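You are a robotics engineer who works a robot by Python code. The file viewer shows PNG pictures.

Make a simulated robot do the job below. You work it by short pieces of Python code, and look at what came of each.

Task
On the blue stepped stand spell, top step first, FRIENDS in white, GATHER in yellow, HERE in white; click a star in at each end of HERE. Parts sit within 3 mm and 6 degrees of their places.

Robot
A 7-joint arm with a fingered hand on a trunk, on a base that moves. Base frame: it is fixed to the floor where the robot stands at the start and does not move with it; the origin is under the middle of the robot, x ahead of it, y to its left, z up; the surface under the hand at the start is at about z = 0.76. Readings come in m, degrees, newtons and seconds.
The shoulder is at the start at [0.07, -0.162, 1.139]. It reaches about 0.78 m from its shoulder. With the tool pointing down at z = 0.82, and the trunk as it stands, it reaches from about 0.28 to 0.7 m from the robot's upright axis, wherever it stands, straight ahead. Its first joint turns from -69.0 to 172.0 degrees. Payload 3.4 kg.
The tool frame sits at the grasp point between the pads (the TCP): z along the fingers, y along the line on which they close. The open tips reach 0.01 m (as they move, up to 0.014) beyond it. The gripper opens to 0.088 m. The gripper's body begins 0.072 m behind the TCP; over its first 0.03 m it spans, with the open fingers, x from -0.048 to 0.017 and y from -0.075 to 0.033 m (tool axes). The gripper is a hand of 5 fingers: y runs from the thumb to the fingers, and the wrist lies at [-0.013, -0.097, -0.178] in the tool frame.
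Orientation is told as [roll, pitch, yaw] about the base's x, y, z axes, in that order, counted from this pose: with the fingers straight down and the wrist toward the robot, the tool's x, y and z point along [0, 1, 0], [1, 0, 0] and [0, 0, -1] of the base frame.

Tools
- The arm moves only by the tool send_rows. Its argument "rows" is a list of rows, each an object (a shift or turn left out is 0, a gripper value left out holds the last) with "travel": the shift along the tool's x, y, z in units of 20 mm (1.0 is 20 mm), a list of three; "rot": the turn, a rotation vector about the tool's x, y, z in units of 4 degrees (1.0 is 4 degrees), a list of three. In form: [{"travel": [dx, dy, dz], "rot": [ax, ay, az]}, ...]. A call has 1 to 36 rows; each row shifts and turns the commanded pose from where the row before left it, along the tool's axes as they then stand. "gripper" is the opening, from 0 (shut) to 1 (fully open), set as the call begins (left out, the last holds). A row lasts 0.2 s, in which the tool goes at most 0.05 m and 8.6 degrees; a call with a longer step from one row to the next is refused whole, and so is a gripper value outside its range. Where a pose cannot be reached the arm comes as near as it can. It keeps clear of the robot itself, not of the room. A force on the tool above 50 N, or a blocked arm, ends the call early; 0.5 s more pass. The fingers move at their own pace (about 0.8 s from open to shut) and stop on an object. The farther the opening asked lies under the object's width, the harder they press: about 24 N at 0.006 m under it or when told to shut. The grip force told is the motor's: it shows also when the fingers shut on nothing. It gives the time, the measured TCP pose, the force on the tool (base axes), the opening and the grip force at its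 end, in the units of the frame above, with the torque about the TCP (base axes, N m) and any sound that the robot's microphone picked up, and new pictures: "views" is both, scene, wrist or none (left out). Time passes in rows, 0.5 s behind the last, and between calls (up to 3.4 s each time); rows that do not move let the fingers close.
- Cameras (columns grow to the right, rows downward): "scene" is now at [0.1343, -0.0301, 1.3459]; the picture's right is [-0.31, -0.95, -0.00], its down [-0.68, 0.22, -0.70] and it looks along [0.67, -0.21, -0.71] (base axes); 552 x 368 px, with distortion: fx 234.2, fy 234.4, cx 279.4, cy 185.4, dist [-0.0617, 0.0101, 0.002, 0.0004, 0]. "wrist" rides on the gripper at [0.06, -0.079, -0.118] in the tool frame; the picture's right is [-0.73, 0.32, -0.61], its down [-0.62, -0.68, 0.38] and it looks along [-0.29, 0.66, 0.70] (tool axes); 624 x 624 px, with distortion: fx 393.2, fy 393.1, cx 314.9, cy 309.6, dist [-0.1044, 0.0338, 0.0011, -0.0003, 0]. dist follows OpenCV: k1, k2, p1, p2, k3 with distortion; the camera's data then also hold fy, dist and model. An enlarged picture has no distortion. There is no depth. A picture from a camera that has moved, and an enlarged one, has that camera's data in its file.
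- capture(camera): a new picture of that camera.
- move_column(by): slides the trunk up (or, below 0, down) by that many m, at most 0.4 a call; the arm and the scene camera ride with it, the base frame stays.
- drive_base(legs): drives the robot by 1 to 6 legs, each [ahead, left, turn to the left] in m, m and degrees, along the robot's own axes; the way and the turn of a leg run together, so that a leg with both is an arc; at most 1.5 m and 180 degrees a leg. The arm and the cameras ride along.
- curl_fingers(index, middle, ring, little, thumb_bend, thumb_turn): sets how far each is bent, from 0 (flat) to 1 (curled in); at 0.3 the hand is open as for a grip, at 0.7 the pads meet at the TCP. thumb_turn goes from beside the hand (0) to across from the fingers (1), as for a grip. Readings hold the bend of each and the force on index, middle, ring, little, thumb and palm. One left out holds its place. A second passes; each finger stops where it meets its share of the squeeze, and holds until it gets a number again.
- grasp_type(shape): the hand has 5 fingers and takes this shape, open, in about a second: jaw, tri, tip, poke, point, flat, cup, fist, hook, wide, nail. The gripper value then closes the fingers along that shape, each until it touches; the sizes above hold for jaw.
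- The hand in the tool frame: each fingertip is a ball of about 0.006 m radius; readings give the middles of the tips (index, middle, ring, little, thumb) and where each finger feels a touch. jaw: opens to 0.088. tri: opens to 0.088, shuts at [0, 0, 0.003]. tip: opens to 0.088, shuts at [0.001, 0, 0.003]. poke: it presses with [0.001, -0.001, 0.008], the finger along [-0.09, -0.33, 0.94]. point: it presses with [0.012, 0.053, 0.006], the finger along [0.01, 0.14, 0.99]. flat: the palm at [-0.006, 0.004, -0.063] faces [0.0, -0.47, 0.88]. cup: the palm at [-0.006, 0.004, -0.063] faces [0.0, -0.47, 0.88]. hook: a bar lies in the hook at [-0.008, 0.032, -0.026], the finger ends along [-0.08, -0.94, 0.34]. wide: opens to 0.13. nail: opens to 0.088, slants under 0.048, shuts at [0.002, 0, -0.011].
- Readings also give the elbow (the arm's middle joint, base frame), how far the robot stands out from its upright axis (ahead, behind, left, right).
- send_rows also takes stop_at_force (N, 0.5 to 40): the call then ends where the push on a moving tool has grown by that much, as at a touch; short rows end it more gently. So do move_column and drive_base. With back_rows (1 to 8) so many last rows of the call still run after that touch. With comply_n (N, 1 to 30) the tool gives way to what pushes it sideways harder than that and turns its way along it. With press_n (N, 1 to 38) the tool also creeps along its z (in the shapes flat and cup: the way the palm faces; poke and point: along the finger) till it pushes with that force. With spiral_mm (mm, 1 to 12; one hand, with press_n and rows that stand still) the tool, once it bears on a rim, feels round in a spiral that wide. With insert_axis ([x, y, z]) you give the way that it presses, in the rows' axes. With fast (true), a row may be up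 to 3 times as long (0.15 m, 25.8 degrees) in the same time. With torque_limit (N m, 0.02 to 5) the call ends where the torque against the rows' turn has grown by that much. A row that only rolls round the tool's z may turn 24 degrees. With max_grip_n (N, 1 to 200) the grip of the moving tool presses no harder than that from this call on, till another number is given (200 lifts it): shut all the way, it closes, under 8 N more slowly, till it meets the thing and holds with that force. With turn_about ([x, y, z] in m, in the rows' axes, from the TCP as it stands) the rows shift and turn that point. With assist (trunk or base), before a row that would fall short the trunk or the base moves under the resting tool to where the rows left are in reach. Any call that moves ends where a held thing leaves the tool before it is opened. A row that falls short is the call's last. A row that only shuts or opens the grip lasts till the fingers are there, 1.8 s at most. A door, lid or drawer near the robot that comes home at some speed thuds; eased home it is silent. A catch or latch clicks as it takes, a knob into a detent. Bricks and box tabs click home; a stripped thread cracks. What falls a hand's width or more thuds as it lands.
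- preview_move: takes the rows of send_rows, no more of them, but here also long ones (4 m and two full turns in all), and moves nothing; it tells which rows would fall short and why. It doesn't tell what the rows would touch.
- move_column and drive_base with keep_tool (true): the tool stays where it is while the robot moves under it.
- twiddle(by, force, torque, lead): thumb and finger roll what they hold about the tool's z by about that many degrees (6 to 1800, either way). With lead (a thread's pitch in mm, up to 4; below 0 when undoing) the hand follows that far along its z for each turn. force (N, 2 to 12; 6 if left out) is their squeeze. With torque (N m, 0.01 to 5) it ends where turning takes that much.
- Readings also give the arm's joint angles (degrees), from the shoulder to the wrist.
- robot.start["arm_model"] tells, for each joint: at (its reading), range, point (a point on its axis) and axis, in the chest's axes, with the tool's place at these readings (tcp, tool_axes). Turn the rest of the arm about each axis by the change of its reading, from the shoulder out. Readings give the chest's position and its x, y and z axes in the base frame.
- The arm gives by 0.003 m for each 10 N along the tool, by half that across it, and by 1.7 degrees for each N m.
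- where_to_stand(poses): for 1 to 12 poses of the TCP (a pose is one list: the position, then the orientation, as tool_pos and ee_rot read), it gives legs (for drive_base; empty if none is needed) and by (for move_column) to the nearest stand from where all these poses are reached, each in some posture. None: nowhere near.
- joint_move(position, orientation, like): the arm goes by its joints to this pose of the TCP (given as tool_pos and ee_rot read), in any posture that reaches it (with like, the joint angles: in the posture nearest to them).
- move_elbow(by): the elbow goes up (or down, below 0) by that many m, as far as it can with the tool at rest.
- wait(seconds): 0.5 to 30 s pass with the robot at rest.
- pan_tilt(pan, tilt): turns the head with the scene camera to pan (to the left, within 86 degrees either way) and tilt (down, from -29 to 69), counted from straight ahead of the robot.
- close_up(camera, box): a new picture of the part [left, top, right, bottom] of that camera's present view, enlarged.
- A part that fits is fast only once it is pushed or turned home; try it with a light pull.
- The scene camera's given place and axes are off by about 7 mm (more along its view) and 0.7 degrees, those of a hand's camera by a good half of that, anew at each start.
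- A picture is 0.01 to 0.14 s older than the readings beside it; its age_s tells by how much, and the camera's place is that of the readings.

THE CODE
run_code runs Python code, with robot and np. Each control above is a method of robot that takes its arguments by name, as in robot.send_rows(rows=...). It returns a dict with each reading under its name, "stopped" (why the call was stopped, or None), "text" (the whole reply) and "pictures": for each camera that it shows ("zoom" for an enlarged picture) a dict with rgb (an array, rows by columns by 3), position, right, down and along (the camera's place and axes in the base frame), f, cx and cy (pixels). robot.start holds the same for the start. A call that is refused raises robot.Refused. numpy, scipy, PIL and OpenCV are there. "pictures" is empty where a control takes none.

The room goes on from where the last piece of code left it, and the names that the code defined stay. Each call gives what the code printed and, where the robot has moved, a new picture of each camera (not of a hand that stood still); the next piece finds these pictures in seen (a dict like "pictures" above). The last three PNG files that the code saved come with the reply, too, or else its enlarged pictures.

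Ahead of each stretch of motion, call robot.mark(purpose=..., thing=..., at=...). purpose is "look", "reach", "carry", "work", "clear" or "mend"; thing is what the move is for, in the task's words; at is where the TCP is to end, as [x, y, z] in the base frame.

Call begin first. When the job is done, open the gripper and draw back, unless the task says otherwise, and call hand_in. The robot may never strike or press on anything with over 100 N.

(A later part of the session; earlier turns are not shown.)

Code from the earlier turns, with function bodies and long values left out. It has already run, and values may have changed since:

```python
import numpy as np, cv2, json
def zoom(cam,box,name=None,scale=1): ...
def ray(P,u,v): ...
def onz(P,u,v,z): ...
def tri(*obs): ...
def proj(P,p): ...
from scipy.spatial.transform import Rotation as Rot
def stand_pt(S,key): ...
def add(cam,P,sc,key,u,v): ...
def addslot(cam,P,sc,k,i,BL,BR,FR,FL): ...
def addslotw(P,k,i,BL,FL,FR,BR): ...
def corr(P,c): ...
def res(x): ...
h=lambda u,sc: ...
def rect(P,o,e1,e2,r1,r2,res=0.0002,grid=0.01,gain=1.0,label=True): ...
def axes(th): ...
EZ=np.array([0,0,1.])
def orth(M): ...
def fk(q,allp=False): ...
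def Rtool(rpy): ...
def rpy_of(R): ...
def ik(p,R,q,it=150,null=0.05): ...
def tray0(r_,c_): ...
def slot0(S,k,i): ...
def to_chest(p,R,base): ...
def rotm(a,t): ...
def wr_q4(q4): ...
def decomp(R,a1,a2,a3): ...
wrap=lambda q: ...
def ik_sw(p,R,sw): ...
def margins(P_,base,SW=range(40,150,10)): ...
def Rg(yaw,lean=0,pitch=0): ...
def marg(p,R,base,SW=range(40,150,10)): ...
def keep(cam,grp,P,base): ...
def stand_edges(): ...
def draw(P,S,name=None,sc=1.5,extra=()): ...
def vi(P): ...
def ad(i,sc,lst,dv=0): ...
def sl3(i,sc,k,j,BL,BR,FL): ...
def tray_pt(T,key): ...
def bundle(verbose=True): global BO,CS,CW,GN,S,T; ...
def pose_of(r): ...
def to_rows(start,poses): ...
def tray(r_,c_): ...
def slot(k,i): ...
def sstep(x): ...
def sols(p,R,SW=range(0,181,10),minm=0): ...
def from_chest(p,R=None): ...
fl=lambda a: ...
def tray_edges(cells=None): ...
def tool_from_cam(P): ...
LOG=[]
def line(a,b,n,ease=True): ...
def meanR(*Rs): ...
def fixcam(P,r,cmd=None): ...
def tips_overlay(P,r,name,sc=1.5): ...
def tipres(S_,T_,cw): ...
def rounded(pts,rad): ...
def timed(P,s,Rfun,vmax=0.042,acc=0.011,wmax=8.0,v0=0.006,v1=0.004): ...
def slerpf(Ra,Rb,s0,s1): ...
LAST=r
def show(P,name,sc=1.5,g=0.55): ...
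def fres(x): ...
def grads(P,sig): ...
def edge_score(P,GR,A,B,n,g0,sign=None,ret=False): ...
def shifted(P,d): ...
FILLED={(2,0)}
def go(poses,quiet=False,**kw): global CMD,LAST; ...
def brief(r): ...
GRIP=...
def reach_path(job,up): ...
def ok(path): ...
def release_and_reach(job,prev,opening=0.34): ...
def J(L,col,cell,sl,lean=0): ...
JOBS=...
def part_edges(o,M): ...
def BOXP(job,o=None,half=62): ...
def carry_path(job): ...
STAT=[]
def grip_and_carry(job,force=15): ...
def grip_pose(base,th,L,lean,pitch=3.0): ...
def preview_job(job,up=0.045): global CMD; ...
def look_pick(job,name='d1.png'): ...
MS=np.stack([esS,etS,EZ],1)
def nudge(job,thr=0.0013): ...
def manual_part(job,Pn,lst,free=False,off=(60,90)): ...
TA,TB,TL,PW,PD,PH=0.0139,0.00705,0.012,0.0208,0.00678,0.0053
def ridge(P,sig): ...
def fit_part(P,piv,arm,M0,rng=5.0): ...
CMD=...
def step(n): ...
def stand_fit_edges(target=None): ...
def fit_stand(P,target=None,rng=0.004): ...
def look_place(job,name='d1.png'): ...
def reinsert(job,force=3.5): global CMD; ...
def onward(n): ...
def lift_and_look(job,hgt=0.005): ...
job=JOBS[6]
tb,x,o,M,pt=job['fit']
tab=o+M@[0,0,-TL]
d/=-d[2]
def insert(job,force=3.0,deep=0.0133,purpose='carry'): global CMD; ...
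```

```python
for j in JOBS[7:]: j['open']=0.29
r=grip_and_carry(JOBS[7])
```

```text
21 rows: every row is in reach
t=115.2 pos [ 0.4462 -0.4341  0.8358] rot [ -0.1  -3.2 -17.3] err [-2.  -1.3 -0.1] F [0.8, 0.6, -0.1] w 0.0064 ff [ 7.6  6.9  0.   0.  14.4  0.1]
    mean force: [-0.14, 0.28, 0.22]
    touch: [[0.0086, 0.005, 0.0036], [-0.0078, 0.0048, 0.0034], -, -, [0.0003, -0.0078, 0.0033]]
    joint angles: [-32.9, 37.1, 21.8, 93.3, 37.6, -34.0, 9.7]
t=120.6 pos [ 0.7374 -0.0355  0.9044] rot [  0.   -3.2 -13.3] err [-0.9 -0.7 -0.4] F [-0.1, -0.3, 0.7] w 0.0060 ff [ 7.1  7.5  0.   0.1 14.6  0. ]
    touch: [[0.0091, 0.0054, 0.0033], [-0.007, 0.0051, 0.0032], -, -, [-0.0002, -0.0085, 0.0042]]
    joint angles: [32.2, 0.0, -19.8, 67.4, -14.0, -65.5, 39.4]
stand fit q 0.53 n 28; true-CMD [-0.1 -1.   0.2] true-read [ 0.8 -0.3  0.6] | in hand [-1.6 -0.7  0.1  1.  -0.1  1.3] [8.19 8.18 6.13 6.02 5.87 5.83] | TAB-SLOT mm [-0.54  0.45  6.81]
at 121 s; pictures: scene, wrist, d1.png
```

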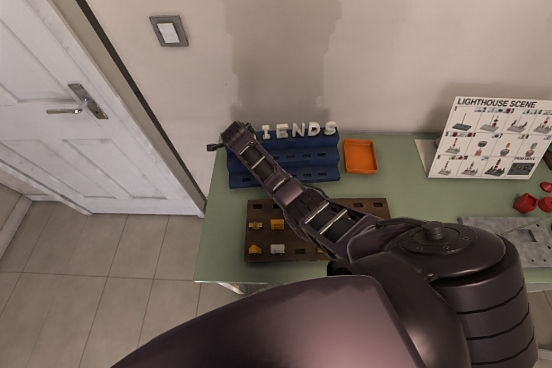

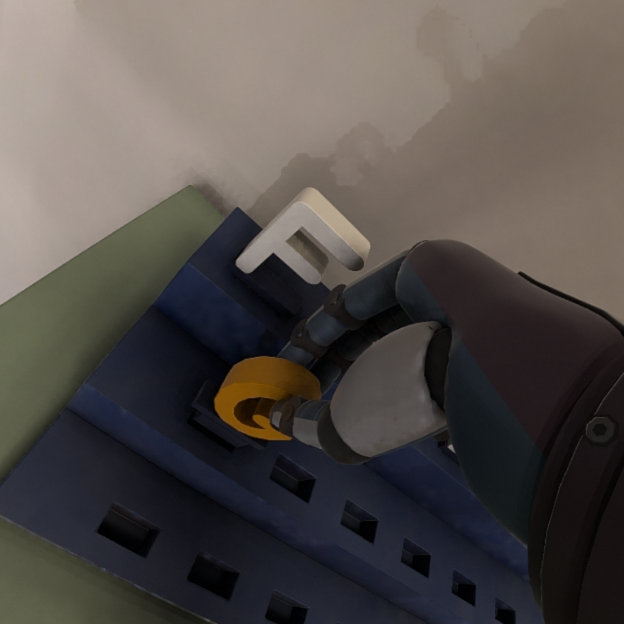

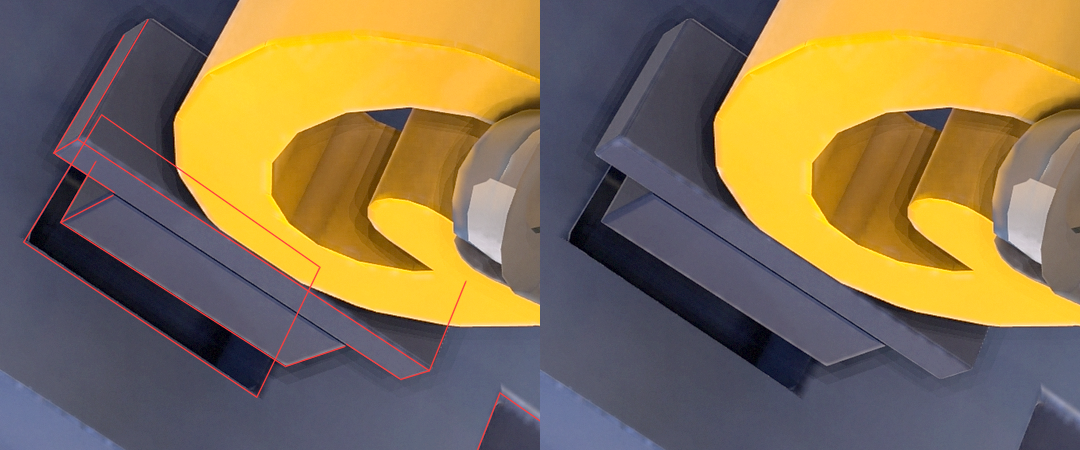

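```python
good=insert(JOBS[7])
for lean in (8,12,15,18,22):
    j=dict(JOBS[8]);j['lean']=lean;print(lean,end=' ');preview_job(j)
Zk=zoom('scene',[205,110,275,165],'d2.png',2)
Zw=zoom('wrist',[290,280,470,460]);show(Zw,'d1.png',1)
```

```text
t=122.7 pos [ 0.7365 -0.0359  0.8859] rot [  0.   -2.6 -14.1] err [-1.9 -0.4  0. ] F [0.2, 0.4, 1.8] w 0.0064 ff [ 7.5  7.6  0.   0.  15.   0. ]
    touch: [[0.007, 0.0043, 0.0019], [-0.0078, 0.0044, 0.0029], -, -, [-0.0002, -0.0082, 0.0032]]
    joint angles: [32.4, -0.6, -19.7, 63.0, -15.1, -62.5, 41.4]
    stopped in row 6: the force on the tool changed by as much as was asked; the commanded pose now lies on the row's line, as far along as the tool got
depth mm 12.3
8 yellow A 15 16 every row is in reach
12 yellow A 15 16 every row is in reach
15 yellow A 15 16 every row is in reach
18 yellow A 15 16 every row is in reach
22 yellow A 15 16 every row is in reach
at 123 s; pictures: scene, wrist, d0.png, d2.png, d1.png
```

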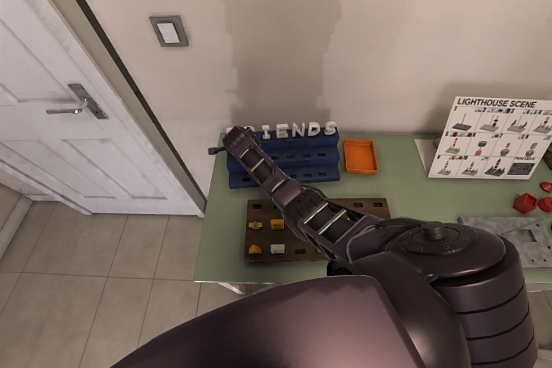

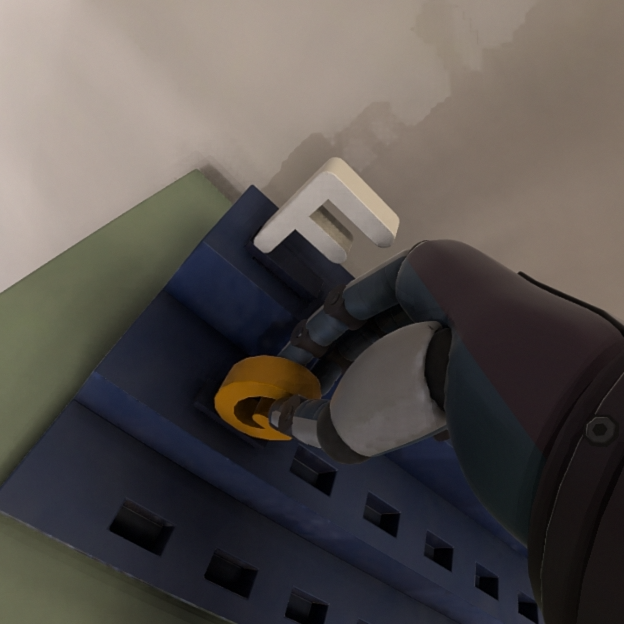

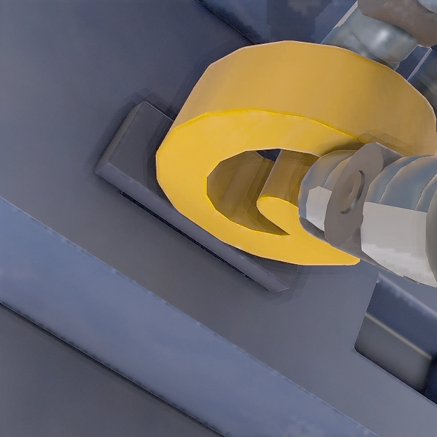

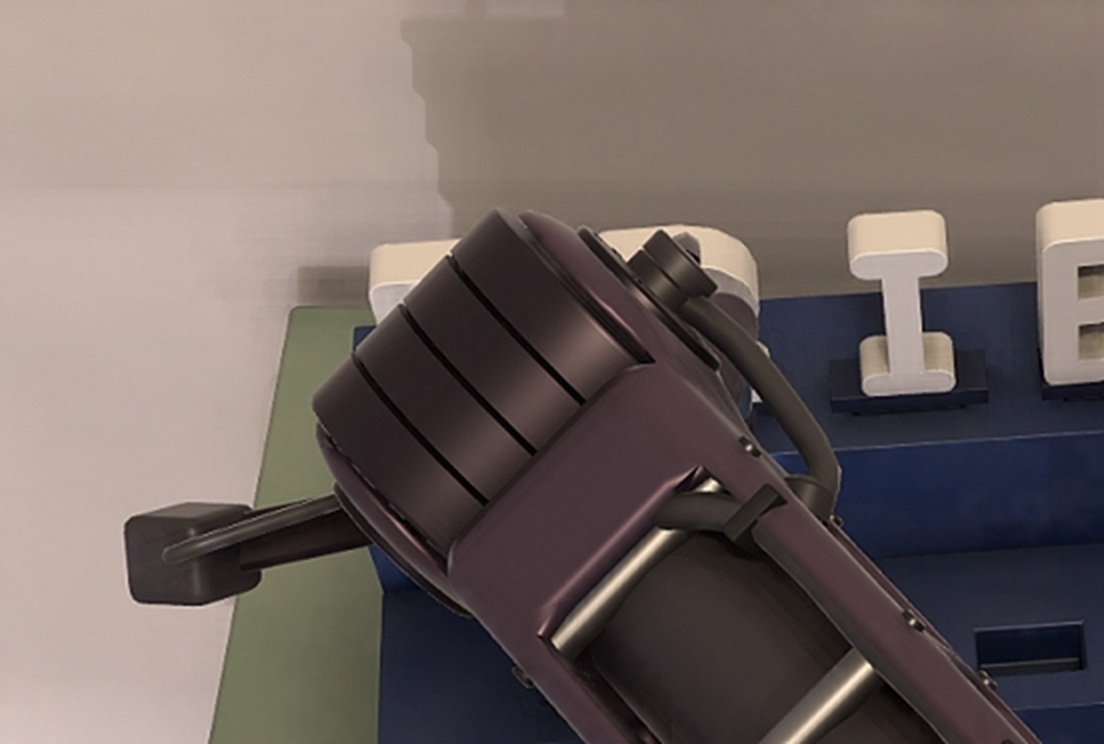

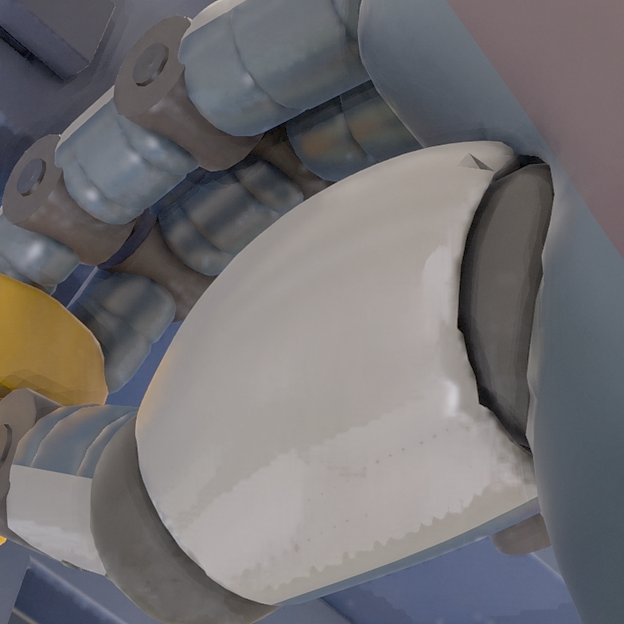

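```python
JOBS[8]['lean']=12;GRIP['A']=(0.0005,0.0345)
onward(7)
```

```text
15 rows: every row is in reach
t=128.1 pos [0.4224 0.012  0.8184] rot [ 12.   -2.9 -17.2] err [-0.4 -1.4 -0.4] F [-0.4, 0.7, -0.1] w 0.0263 ff [0.  0.  0.  0.1 0.  0. ]
    joint angles: [-19.2, 10.9, -39.0, 110.3, -37.1, -62.1, 74.0]
plate vs grip (s,t,z) mm [-2.7 -0.4  0.2] score 2.92
at 128 s; pictures: scene, wrist, d1.png
```

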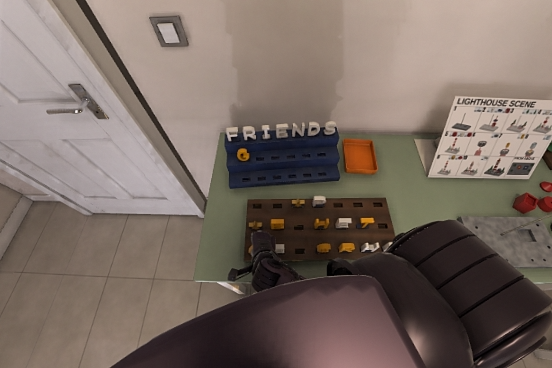

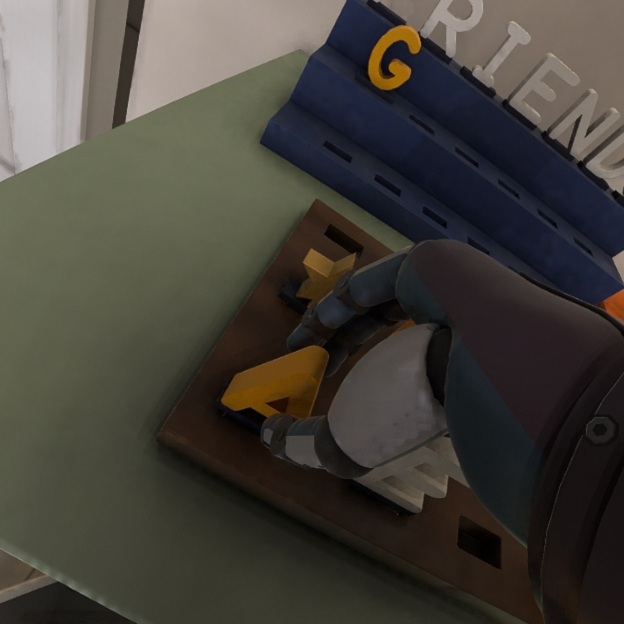

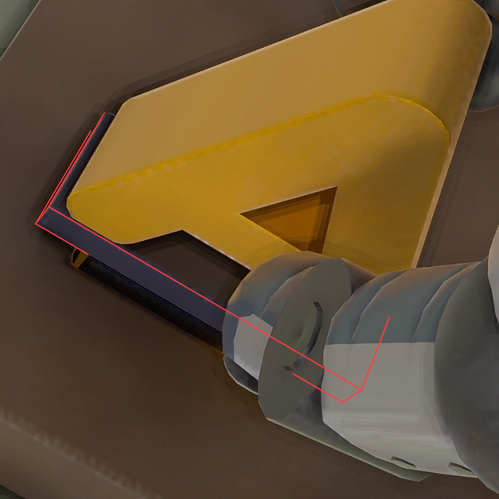

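```python
nudge(JOBS[8]);r=grip_and_carry(JOBS[8])
```

```text
16 rows: every row is in reach
t=130.3 pos [0.4247 0.0149 0.8183] rot [ 12.   -3.  -17.3] err [ 1.4 -1.1 -0.5] F [1.2, -0.8, -0.3] w 0.0087 ff [ 7.   6.5  0.   0.  15.4  0.1]
    mean force: [0.17, -0.07, 0.25]
    touch: [[0.0073, 0.0058, 0.0032], [-0.008, 0.0059, 0.0018], -, -, [0.0, -0.0088, 0.0011]]
    joint angles: [-18.9, 10.3, -39.2, 109.9, -37.5, -62.2, 73.9]
t=134.5 pos [ 0.7256 -0.0889  0.8887] rot [ 12.   -3.1 -13.3] err [0.1 1.  0.9] F [0.4, 0.1, 0.2] w 0.0071 ff [ 6.3  6.3  0.   0.  19.4  0. ]
    touch: [[0.0055, 0.0046, 0.0017], [-0.0094, 0.0049, 0.0013], -, -, [-0.0014, -0.0079, 0.0009]]
    joint angles: [26.3, 14.8, -22.7, 75.0, 6.6, -56.1, 42.3]
stand fit q 0.48 n 25; true-CMD [ 0.7 -0.8  1.1] true-read [ 0.6 -1.8  0.2] | in hand [ 1.6 -0.4  0.3 -5.2  1.5  0.7] [7.68 7.52 6.17 6.16 5.4  5.1 ] | TAB-SLOT mm [ 1.02 -3.74  8.17]
at 135 s; pictures: scene, wrist, d1.png
```

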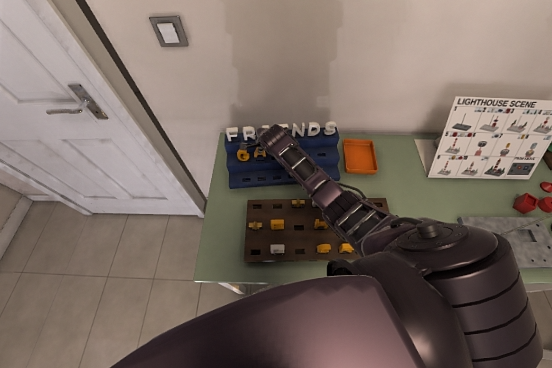

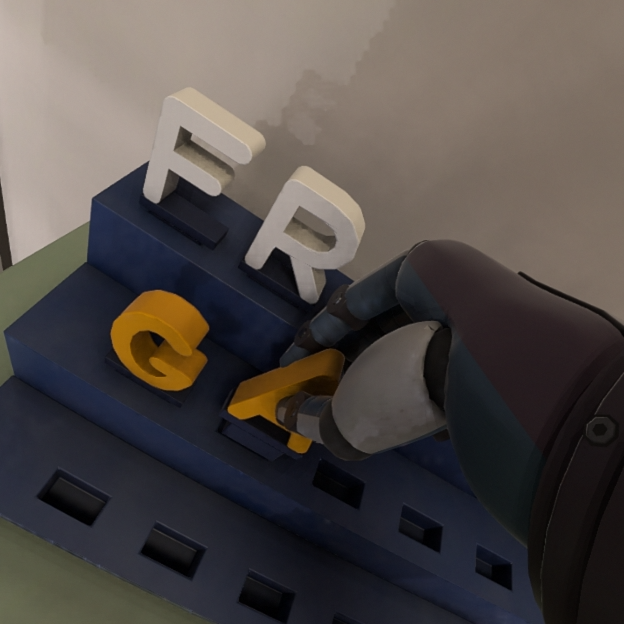

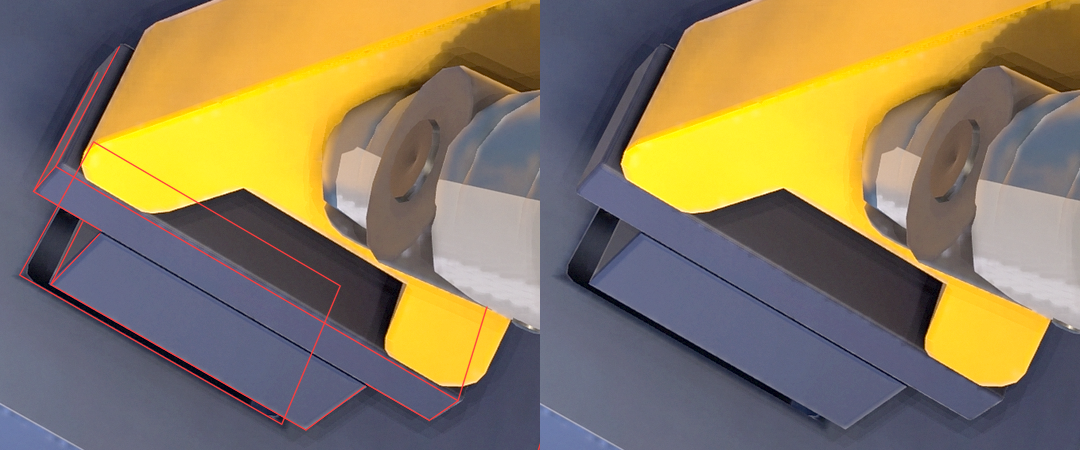

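```python
j=JOBS[8];tb,x,o,M,pt=j['fit'];x=x.copy();x[3]*=1.2;j['fit']=(tb+[-0.0002,0.0002,0],x,o,M,pt)
step(8)
```

```text
t=135.8 pos [ 0.7243 -0.0902  0.8823] rot [ 11.2  -7.5 -13.7] err [-1.3 -1.8  0. ] F [-0.3, 0.1, 0.7] w 0.0066 ff [ 6.1  6.9  0.   0.  22.1  0. ]
    touch: [[0.0054, 0.0054, 0.002], [-0.0066, 0.0056, 0.0035], -, -, [-0.0003, -0.0082, 0.001]]
    joint angles: [23.9, 13.9, -22.8, 75.9, 0.3, -52.1, 45.2]
    stopped in row 4: the force on the tool changed by as much as was asked; the commanded pose now lies on the row's line, as far along as the tool got
depth mm -1.2
at 136 s; pictures: scene, wrist, d0.png
```

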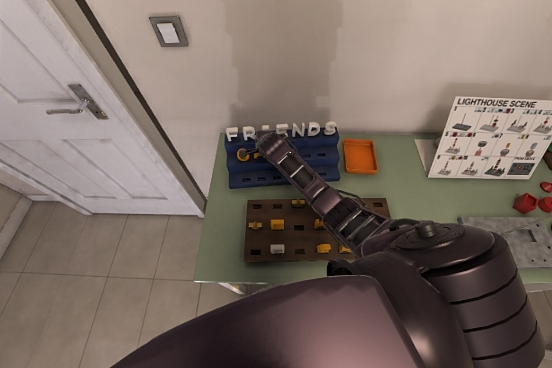

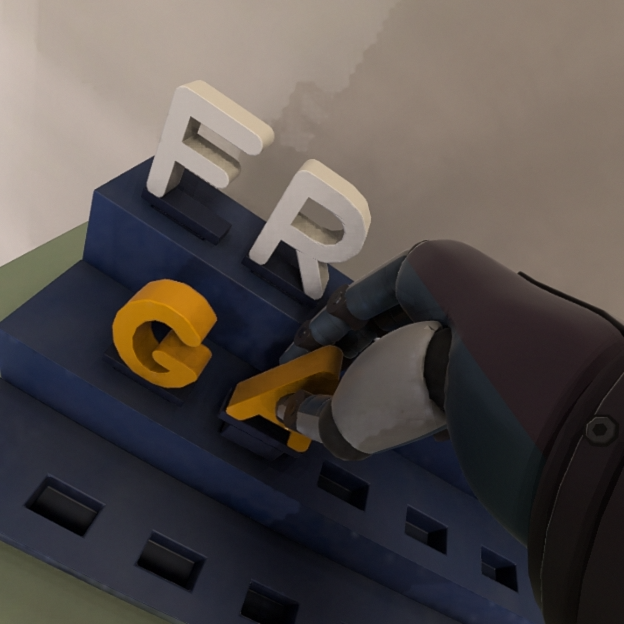

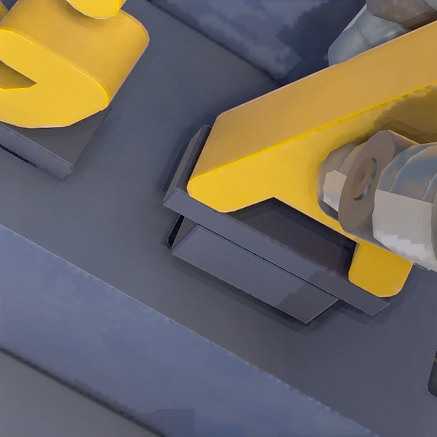

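```python
_=look_place(JOBS[8]);print(CMD[0],rpy_of(CMD[1]))
for s_ in STAT[-2:]: print((MS.T@(s_[1]-slot(1,1))*1e3).round(1),(MS.T@(s_[2]-slot(1,1))*1e3).round(1),(MS.T@(s_[3]-slot(1,1))*1e3).round(1),s_[4]*1e3,s_[5].round(1))
for c,r_ in LOG[-3:]: print(r_['fingertips'])
```

```text
stand fit q 0.41 n 21; true-CMD [-0.8 -1.3  0.1] true-read [0.5 0.5 0.1] | in hand [ 1.4  0.1  0.6 -2.6  1.6  3.1] [8.07 7.92 6.48 6.46 6.33 6.03] | TAB-SLOT mm [ 0.12 -2.51  1.59]
[ 0.7256 -0.0884  0.8823] [ 11.2486  -7.3717 -13.671 ]
[ 1.1  1.9 55.7] [ 0.1  1.8 56.7] [ 1.7  2.8 56.9] [ 1.0234 -3.7355  8.172 ] [ 1.6 -0.4  0.3 -5.2  1.5  0.7]
[-0.4  1.7 50.3] [ 1.6  0.8 50.3] [ 1.1  1.2 50.3] [ 0.1157 -2.5121  1.5862] [ 1.4  0.1  0.6 -2.6  1.6  3.1]
[[0.0067, 0.009, 0.003], [-0.0078, 0.0087, 0.0031], [-0.0209, -0.0062, -0.0494], [-0.03, -0.007, -0.0549], [0.0001, -0.0087, 0.0014]]
[[0.0058, 0.0078, 0.0033], [-0.0092, 0.009, 0.0033], [-0.021, -0.0054, -0.0547], [-0.0307, -0.005, -0.059], [-0.0017, -0.0084, 0.0026]]
[[0.0065, 0.0095, 0.0029], [-0.0059, 0.0095, 0.0025], [-0.0208, -0.0044, -0.055], [-0.0307, -0.005, -0.059], [-0.001, -0.0077, 0.0027]]
at 136 s; pictures: d1.png
```

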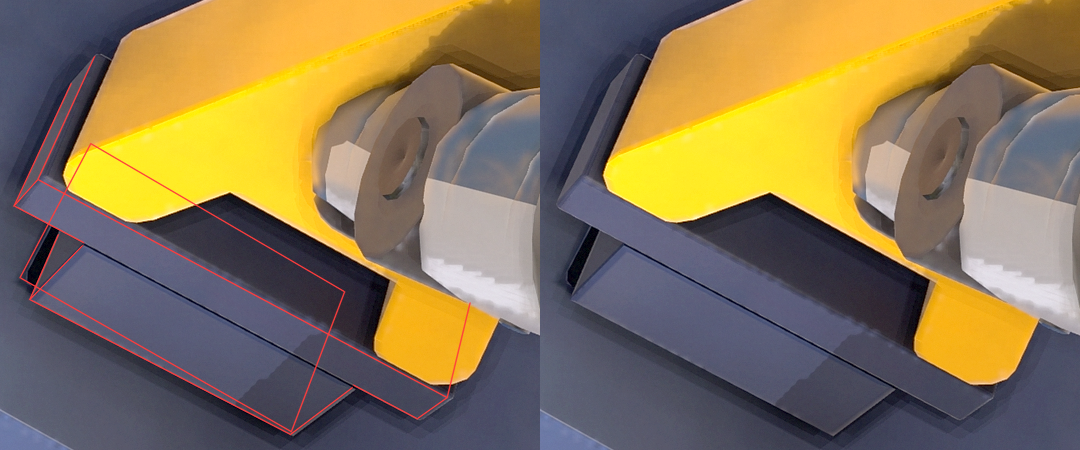

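```python
def at_height(job,z):
    "slide the fitted tab along the view ray to a known height"
    tb,x,o,M,pt=job['fit'];tab=o+M@[0,0,-TL];d=MS.T@(tab-job['Pn']['position']);d/=-d[2];k=tb[2]-z
    job['fit']=(tb+d*k,x,o+MS@d*k,M,pt);print('tab at known height',(job['fit'][0]*1e3).round(2))
def lift_and_look(job,hgt=0.003):
    at_height(job,0.0002)
    tb,x,o,M,pt=job['fit'];tab=o+M@[0,0,-TL];a=tab-pt
    Rc=Rot.from_rotvec(-MS@np.radians(x[3:6]*[0.7,0.3,0.8])).as_matrix()
    base=CMD[0]-MS@[tb[0],tb[1],0]-(Rc@a-a);R=Rc@CMD[1]
    robot.mark(purpose='mend',thing=job['name'],at=fl(base+EZ*hgt))
    go([(CMD[0]+EZ*hgt*0.6,CMD[1]),(base+EZ*hgt,R)])
    look_place(job);at_height(job,hgt+0.0002)
lift_and_look(JOBS[8])
```

```text
tab at known height [ 0.41 -1.75  0.2 ]
t=136.8 pos [ 0.7243 -0.09    0.885 ] rot [ 10.7  -9.4 -16.2] err [-1.6 -2.3 -0.4] F [-0.9, -0.2, -0.5] w 0.0070 ff [ 6.5  5.9  0.1  0.1 22.6  0. ]
    touch: [[0.0065, 0.0047, 0.0024], [-0.0086, 0.0046, 0.0029], -, -, [-0.0017, -0.009, 0.0011]]
    joint angles: [22.8, 12.6, -22.0, 77.0, -5.0, -52.7, 48.3]
stand fit q 0.45 n 20; true-CMD [-1.4 -1.2  0.6] true-read [0.2 1.1 0.9] | in hand [ 1.3 -0.2  0.8 -0.8  0.6 -1.8] [7.97 7.96 6.46 6.46 6.24 6.24] | TAB-SLOT mm [ 0.06 -1.66  5.29]
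tab at known height [ 0.59 -0.44  3.2 ]
at 137 s; pictures: scene, wrist, d1.png
```

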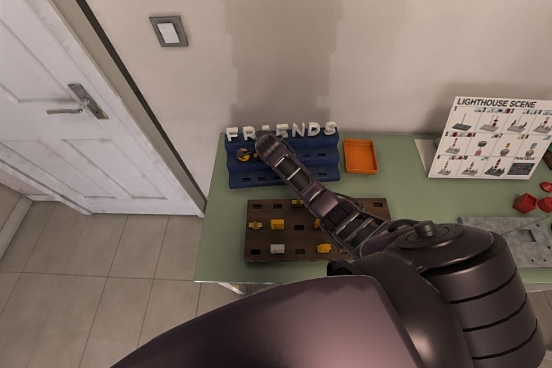

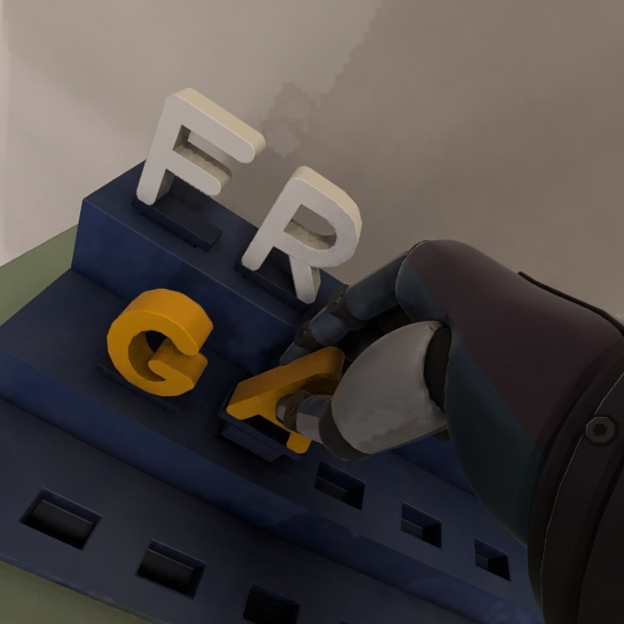

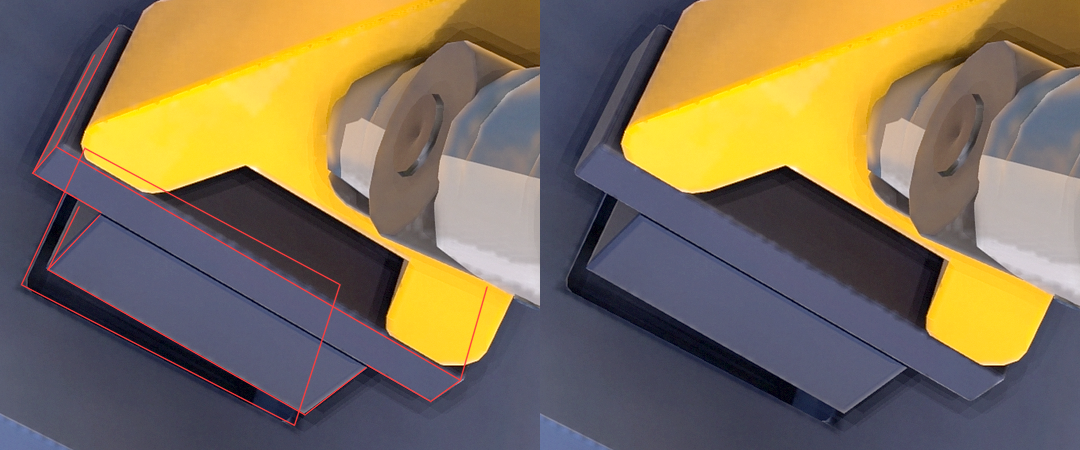

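```python
at_height(JOBS[8],0.0036)
if insert(JOBS[8],purpose='mend'): onward(8)
```

```text
tab at known height [ 0.49 -0.68  3.6 ]
t=138.2 pos [ 0.7233 -0.0879  0.8809] rot [ 10.8  -9.8 -14.5] err [-2.9 -0.9  0. ] F [0.5, 0.8, 0.0] w 0.0072 ff [ 6.4  6.2  0.   0.  22.4  0.1]
    touch: [[0.0067, 0.005, 0.002], [-0.0077, 0.0052, 0.0015], -, -, [-0.0011, -0.0075, 0.0006]]
    joint angles: [22.7, 12.8, -22.4, 76.4, -4.3, -50.9, 47.4]
    stopped in row 5: the force on the tool changed by as much as was asked; the commanded pose now lies on the row's line, as far along as the tool got
depth mm 1.5
at 138 s; pictures: scene, wrist, d0.png
```

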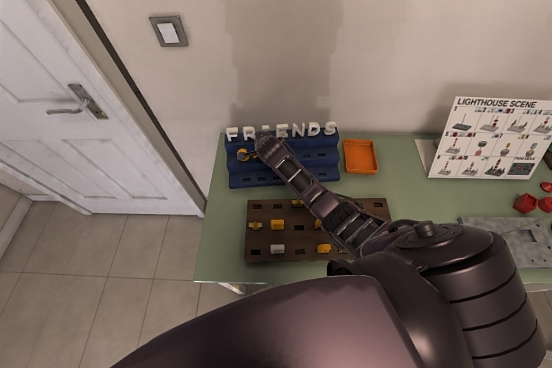

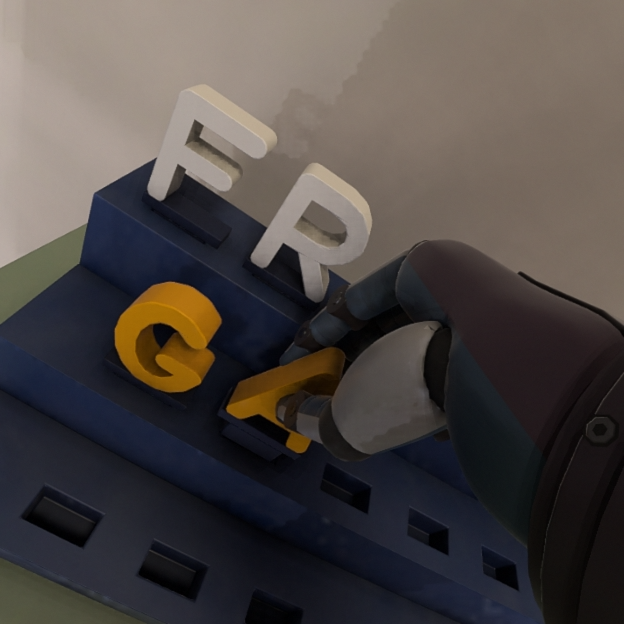

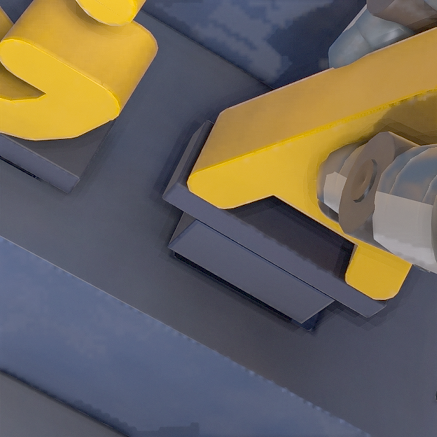

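```python
_=look_place(JOBS[8]);print(CMD[0],rpy_of(CMD[1]))
for s_ in STAT[-4:]: print((MS.T@(s_[1]-slot(1,1))*1e3).round(1),(MS.T@(s_[2]-slot(1,1))*1e3).round(1),(MS.T@(s_[3]-slot(1,1))*1e3).round(1),s_[4]*1e3,s_[5].round(1))
show(zoom('wrist',[205,395,309,475]),'d2.png',1.5,0.45);print(LAST['text'])
```

```text
stand fit q 0.37 n 22; true-CMD [-1.  -0.2  1.2] true-read [2.  0.7 1.2] | in hand [ 1.1 -0.1  0.6 -0.1  0.8 -0.5] [7.84 7.81 6.6  6.54 6.26 6.24] | TAB-SLOT mm [-2.1  -0.63  1.26]
[ 0.7262 -0.087   0.8809] [ 10.5211  -9.8231 -14.5104]
[ 1.1  1.9 55.7] [ 0.1  1.8 56.7] [ 1.7  2.8 56.9] [ 1.0234 -3.7355  8.172 ] [ 1.6 -0.4  0.3 -5.2  1.5  0.7]
[-0.4  1.7 50.3] [ 1.6  0.8 50.3] [ 1.1  1.2 50.3] [ 0.1157 -2.5121  1.5862] [ 1.4  0.1  0.6 -2.6  1.6  3.1]
[-1.1  1.8 53.4] [ 1.4  0.8 53. ] [ 0.4  0.7 53.9] [ 0.0609 -1.656   5.2865] [ 1.3 -0.2  0.8 -0.8  0.6 -1.8]
[-1.9  1.9 48.9] [-0.4 -0.7 48.9] [-1.5  1.  50.1] [-2.095  -0.6304  1.2617] [ 1.1 -0.1  0.6 -0.1  0.8 -0.5]
clock: 138.2
tool_pos: [0.7233, -0.0879, 0.8809]
ee_rot: [10.8, -9.8, -14.5]
contact_force: [0.5, 0.8, 0.0]
wrist_torque: [0.0, -0.04, 0.02]
width: 0.0072
gripper_force: 15.3
shape: tri
bend: [0.68, 0.68, 1.0, 1.0, 0.67, 1.0]
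finger forces: [6.4, 6.2, 0.0, 0.0, 22.4, 0.1]
fingertips: [[0.0065, 0.0095, 0.0029], [-0.0083, 0.009, 0.0032], [-0.0208, -0.0044, -0.055], [-0.0307, -0.005, -0.059], [-0.0013, -0.0091, 0.0018]]
touch: [[0.0067, 0.005, 0.002], [-0.0077, 0.0052, 0.0015], -, -, [-0.0011, -0.0075, 0.0006]]
joint angles: [22.7, 12.8, -22.4, 76.4, -4.3, -50.9, 47.4]
elbow: [0.3445, -0.1917, 1.0451]
joints allow a turn about the tool's z of: [90.0, -50.0]
trunk travel left (down, up): [-0.803, 0.137]
robot x, y, heading: [0.117, 0.0163, 4.2]
stands out: [0.632, 0.261, 0.261, 0.287]
chest position: [0.1184, 0.0159, 1.3166]
chest axes: [[0.9976, 0.0694, -0.0008], [-0.0694, 0.9976, 0.0013], [0.0009, -0.0012, 1.0]]
head pan, tilt: [-22.0, 59.9]
stopped in row 5: the force on the tool changed by as much as was asked; the commanded pose now lies on the row's line, as far along as the tool got
at 138 s; pictures: d1.png, d2.png
```

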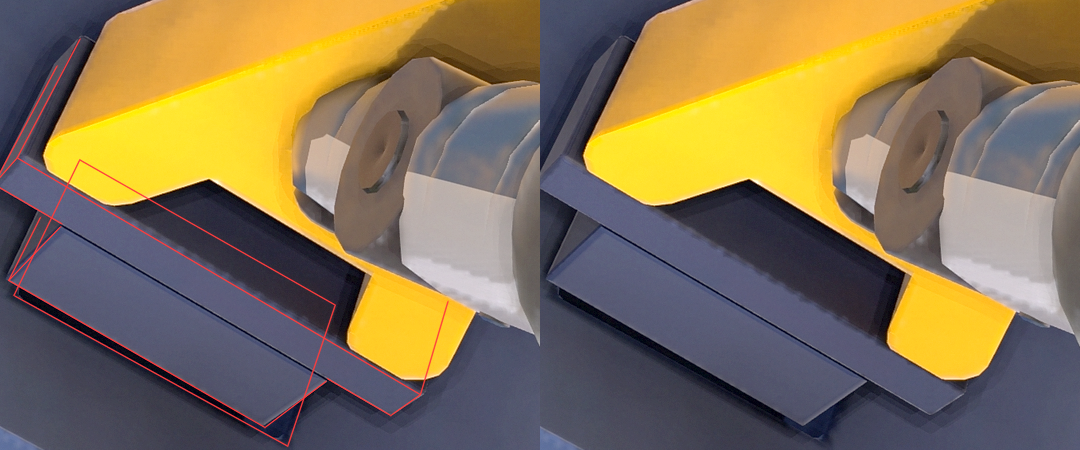

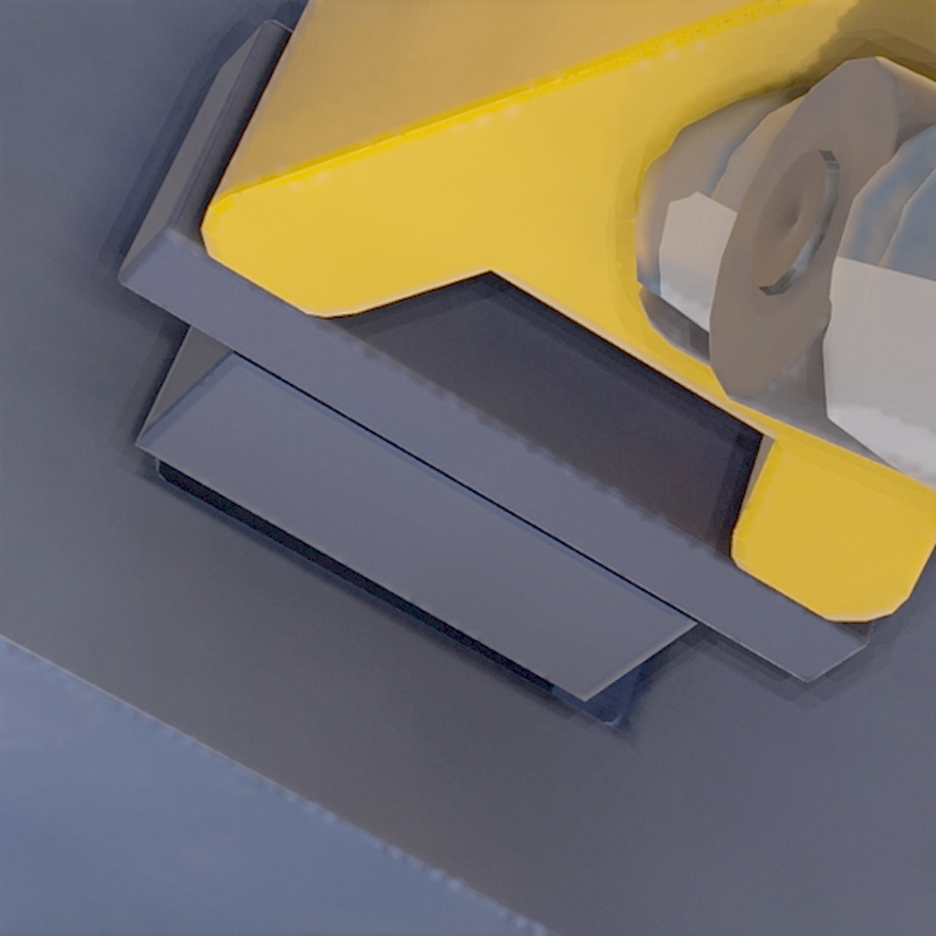

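```python
def slide_in(job,force=4.5):
    global CMD
    at_height(job,0.0002);tb,x,o,M,pt=job['fit'];c=CMD;off=pt-CMD[0]
    d=-MS@[tb[0],tb[1],0]
    ps=[(c[0]+d*f-EZ*z,c[1]) for f,z in [(0.45,0.0003),(0.9,0.0008),(1.2,0.0014),(1.1,0.003),(1.0,0.007),(1.0,0.0105),(1.0,0.0135)]]
    robot.mark(purpose='mend',thing=job['name'],at=fl(ps[-1][0]))
    z0=pose_of(LAST)[0][2];r=go(ps,stop_at_force=force);depth=z0-pose_of(r)[0][2];print('depth mm %.1f'%(depth*1e3))
    good=depth>0.009
    if good: FILLED.add(job['slot']);CMD=(CMD[0]+0.4*off,CMD[1])
    show(zoom('wrist',[160,340,320,500]),'d0.png',0.7)
    return good
if slide_in(JOBS[8]): onward(8)
```

```text
tab at known height [-1.84  0.01  0.2 ]
t=140.5 pos [ 0.7238 -0.0897  0.8676] rot [ 10.8  -9.9 -14.5] err [-2.  -0.9  0.2] F [0.4, 0.8, 2.5] w 0.0072 ff [ 6.6  6.4  0.1  0.1 24.3  0. ]
    touch: [[0.0072, 0.0054, 0.003], [-0.0074, 0.005, 0.0019], -, -, [-0.0006, -0.0083, 0.0007]]
    joint angles: [22.6, 12.4, -22.3, 73.3, -5.1, -47.8, 47.8]
depth mm 13.3
17 rows: every row is in reach
t=146.5 pos [ 0.3922 -0.344   0.8372] rot [  0.3  -3.1 -17.3] err [-2.3 -1.5 -0.2] F [0.2, 1.0, 0.0] w 0.0269 ff [0.1 0.  0.  0.  0.1 0. ]
    joint angles: [-47.2, 39.1, 10.2, 112.2, 4.2, -34.3, 50.4]
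plate vs grip (s,t,z) mm [-1.2 -0.   0.1] score 2.73
at 147 s; pictures: scene, wrist, d0.png, d1.png
```

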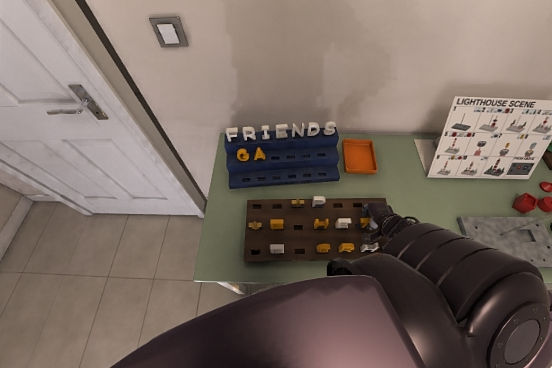

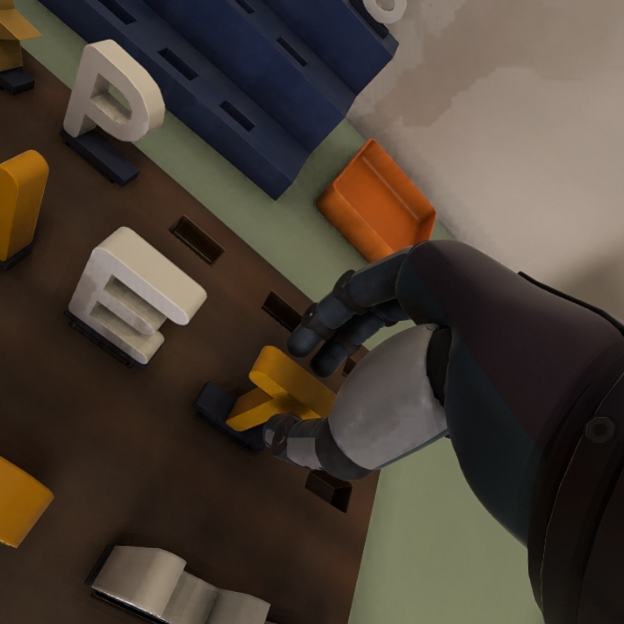

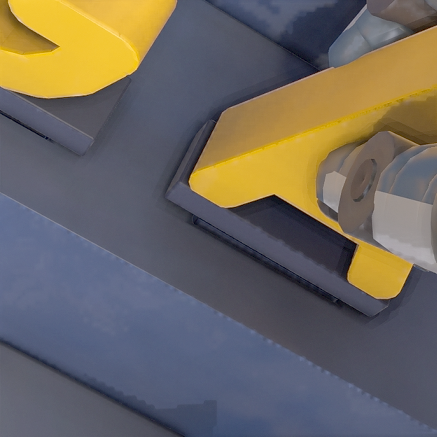

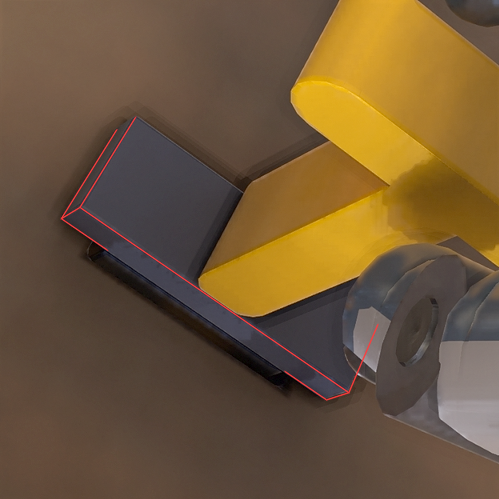

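```python
def insert(job,force=3.0,deep=0.0133,purpose='carry'):
    global CMD
    tb,x,o,M,pt=job['fit'];tab=o+M@[0,0,-TL];a=tab-pt
    rv=np.sign(x[3:6])*np.maximum(np.abs(x[3:6])-[1.3,1.5,0.6],0)
    Rc=Rot.from_rotvec(-MS@np.radians(rv)).as_matrix()
    base=CMD[0]-MS@tb-(Rc@a-a);R=Rc@CMD[1]   # TCP with the tab's bottom at the slot's mouth
    zs=[max(0.0035,tb[2]-0.004),0.0012,-0.0012,-0.005,-0.0095,-deep]
    robot.mark(purpose=purpose,thing=job['name'],at=fl(base-EZ*TL))
    off=pt-CMD[0]
    r=go([(base+EZ*z,R) for z in zs],stop_at_force=force)
    depth=base[2]+off[2]-pose_of(r)[0][2]
    print('depth mm %.1f'%(depth*1e3));job['depth']=depth
    good=depth>0.009
    if good:
        FILLED.add(job['slot'])
        if r['stopped']: CMD=(base-EZ*0.0123,R)
        CMD=(CMD[0]+0.6*off,CMD[1])
        show(zoom('wrist',[160,340,320,500]),'d0.png',0.7)
    else: look_place(job)
    return good
r=grip_and_carry(JOBS[9])
```

```text
17 rows: every row is in reach
t=147.8 pos [ 0.392  -0.344   0.8368] rot [  0.3  -3.1 -17.3] err [-2.5 -1.5 -0.6] F [-0.4, 0.2, 0.6] w 0.0074 ff [ 4.5  5.8  0.   0.  10.3  0.1]
    mean force: [-0.02, -0.13, 0.34]
    touch: [[0.0067, 0.0039, 0.0031], [-0.0075, 0.0046, 0.0038], -, -, [0.0001, -0.0085, 0.0034]]
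    joint angles: [-47.2, 39.1, 10.1, 112.1, 4.1, -34.2, 50.4]
t=152.2 pos [ 0.7112 -0.1433  0.9077] rot [ -0.3  -2.8 -13.1] err [-1.8  0.   1.4] F [-0.5, 0.8, 0.2] w 0.0047 ff [ 6.5  8.8  0.   0.  15.3  0. ]
    touch: [[0.008, 0.0051, 0.0029], [-0.0081, 0.0043, 0.0042], -, -, [-0.0004, -0.0087, 0.0029]]
    joint angles: [27.3, 21.3, -26.7, 81.5, 4.1, -67.3, 41.9]
stand fit q 0.50 n 33; true-CMD [-0.5 -0.2  1.1] true-read [ 1.3 -0.2 -0.3] | in hand [-2.3 -1.4 -0.2 -0.6  1.5 -1.2] [7.77 7.77 7.75 7.7  5.98 5.88] | TAB-SLOT mm [-3.67 -2.46  7.47]
at 152 s; pictures: scene, wrist, d1.png
```

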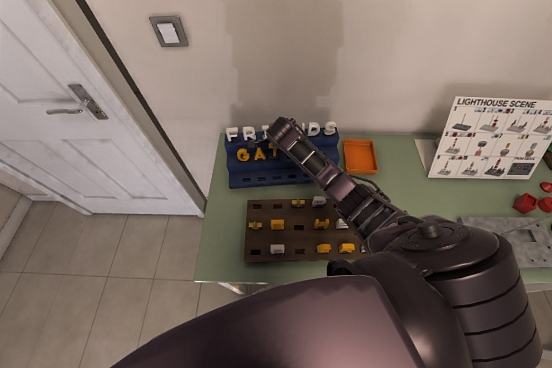

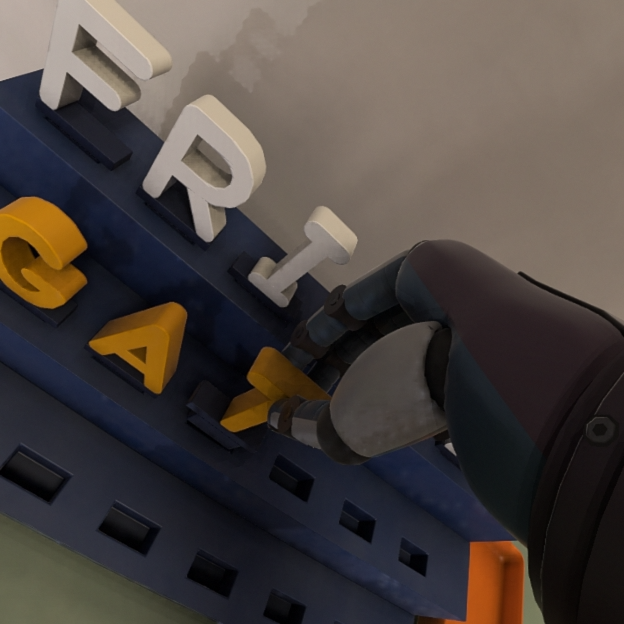

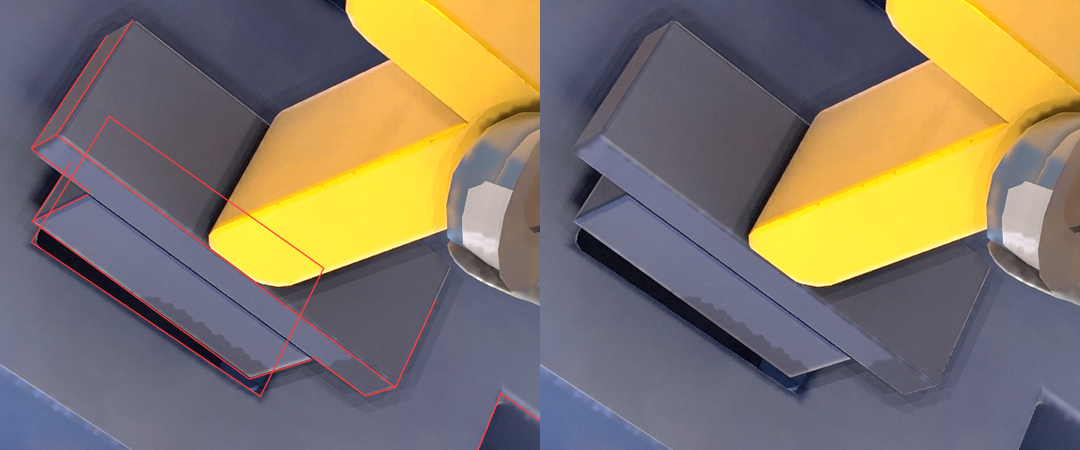

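```python
step(9)
```

```text
t=154.2 pos [ 0.7114 -0.1481  0.8893] rot [ -0.2  -3.2 -12.6] err [-3.2 -0.7  0. ] F [-0.3, 1.1, 0.2] w 0.0047 ff [ 6.3  8.8  0.   0.1 15.3  0. ]
    touch: [[0.0079, 0.0042, 0.0027], [-0.008, 0.0047, 0.0038], -, -, [-0.0008, -0.0087, 0.0031]]
    joint angles: [26.6, 21.1, -26.8, 78.3, 3.6, -63.0, 41.7]
    stopped in row 6: the force on the tool changed by as much as was asked; the commanded pose now lies on the row's line, as far along as the tool got
depth mm 10.7
14 rows: every row is in reach
t=159.4 pos [ 0.4353 -0.2097  0.8183] rot [  0.1  -3.2 -17.4] err [-0.4 -0.8  1.7] F [-0.4, 0.3, 0.2] w 0.0262 ff [0.1 0.1 0.1 0.  0.1 0. ]
    joint angles: [-28.1, 32.6, -15.9, 115.4, -16.5, -54.4, 63.3]
plate vs grip (s,t,z) mm [ 0.  -0.1 -0.8] score 3.03
at 159 s; pictures: scene, wrist, d0.png, d1.png
```

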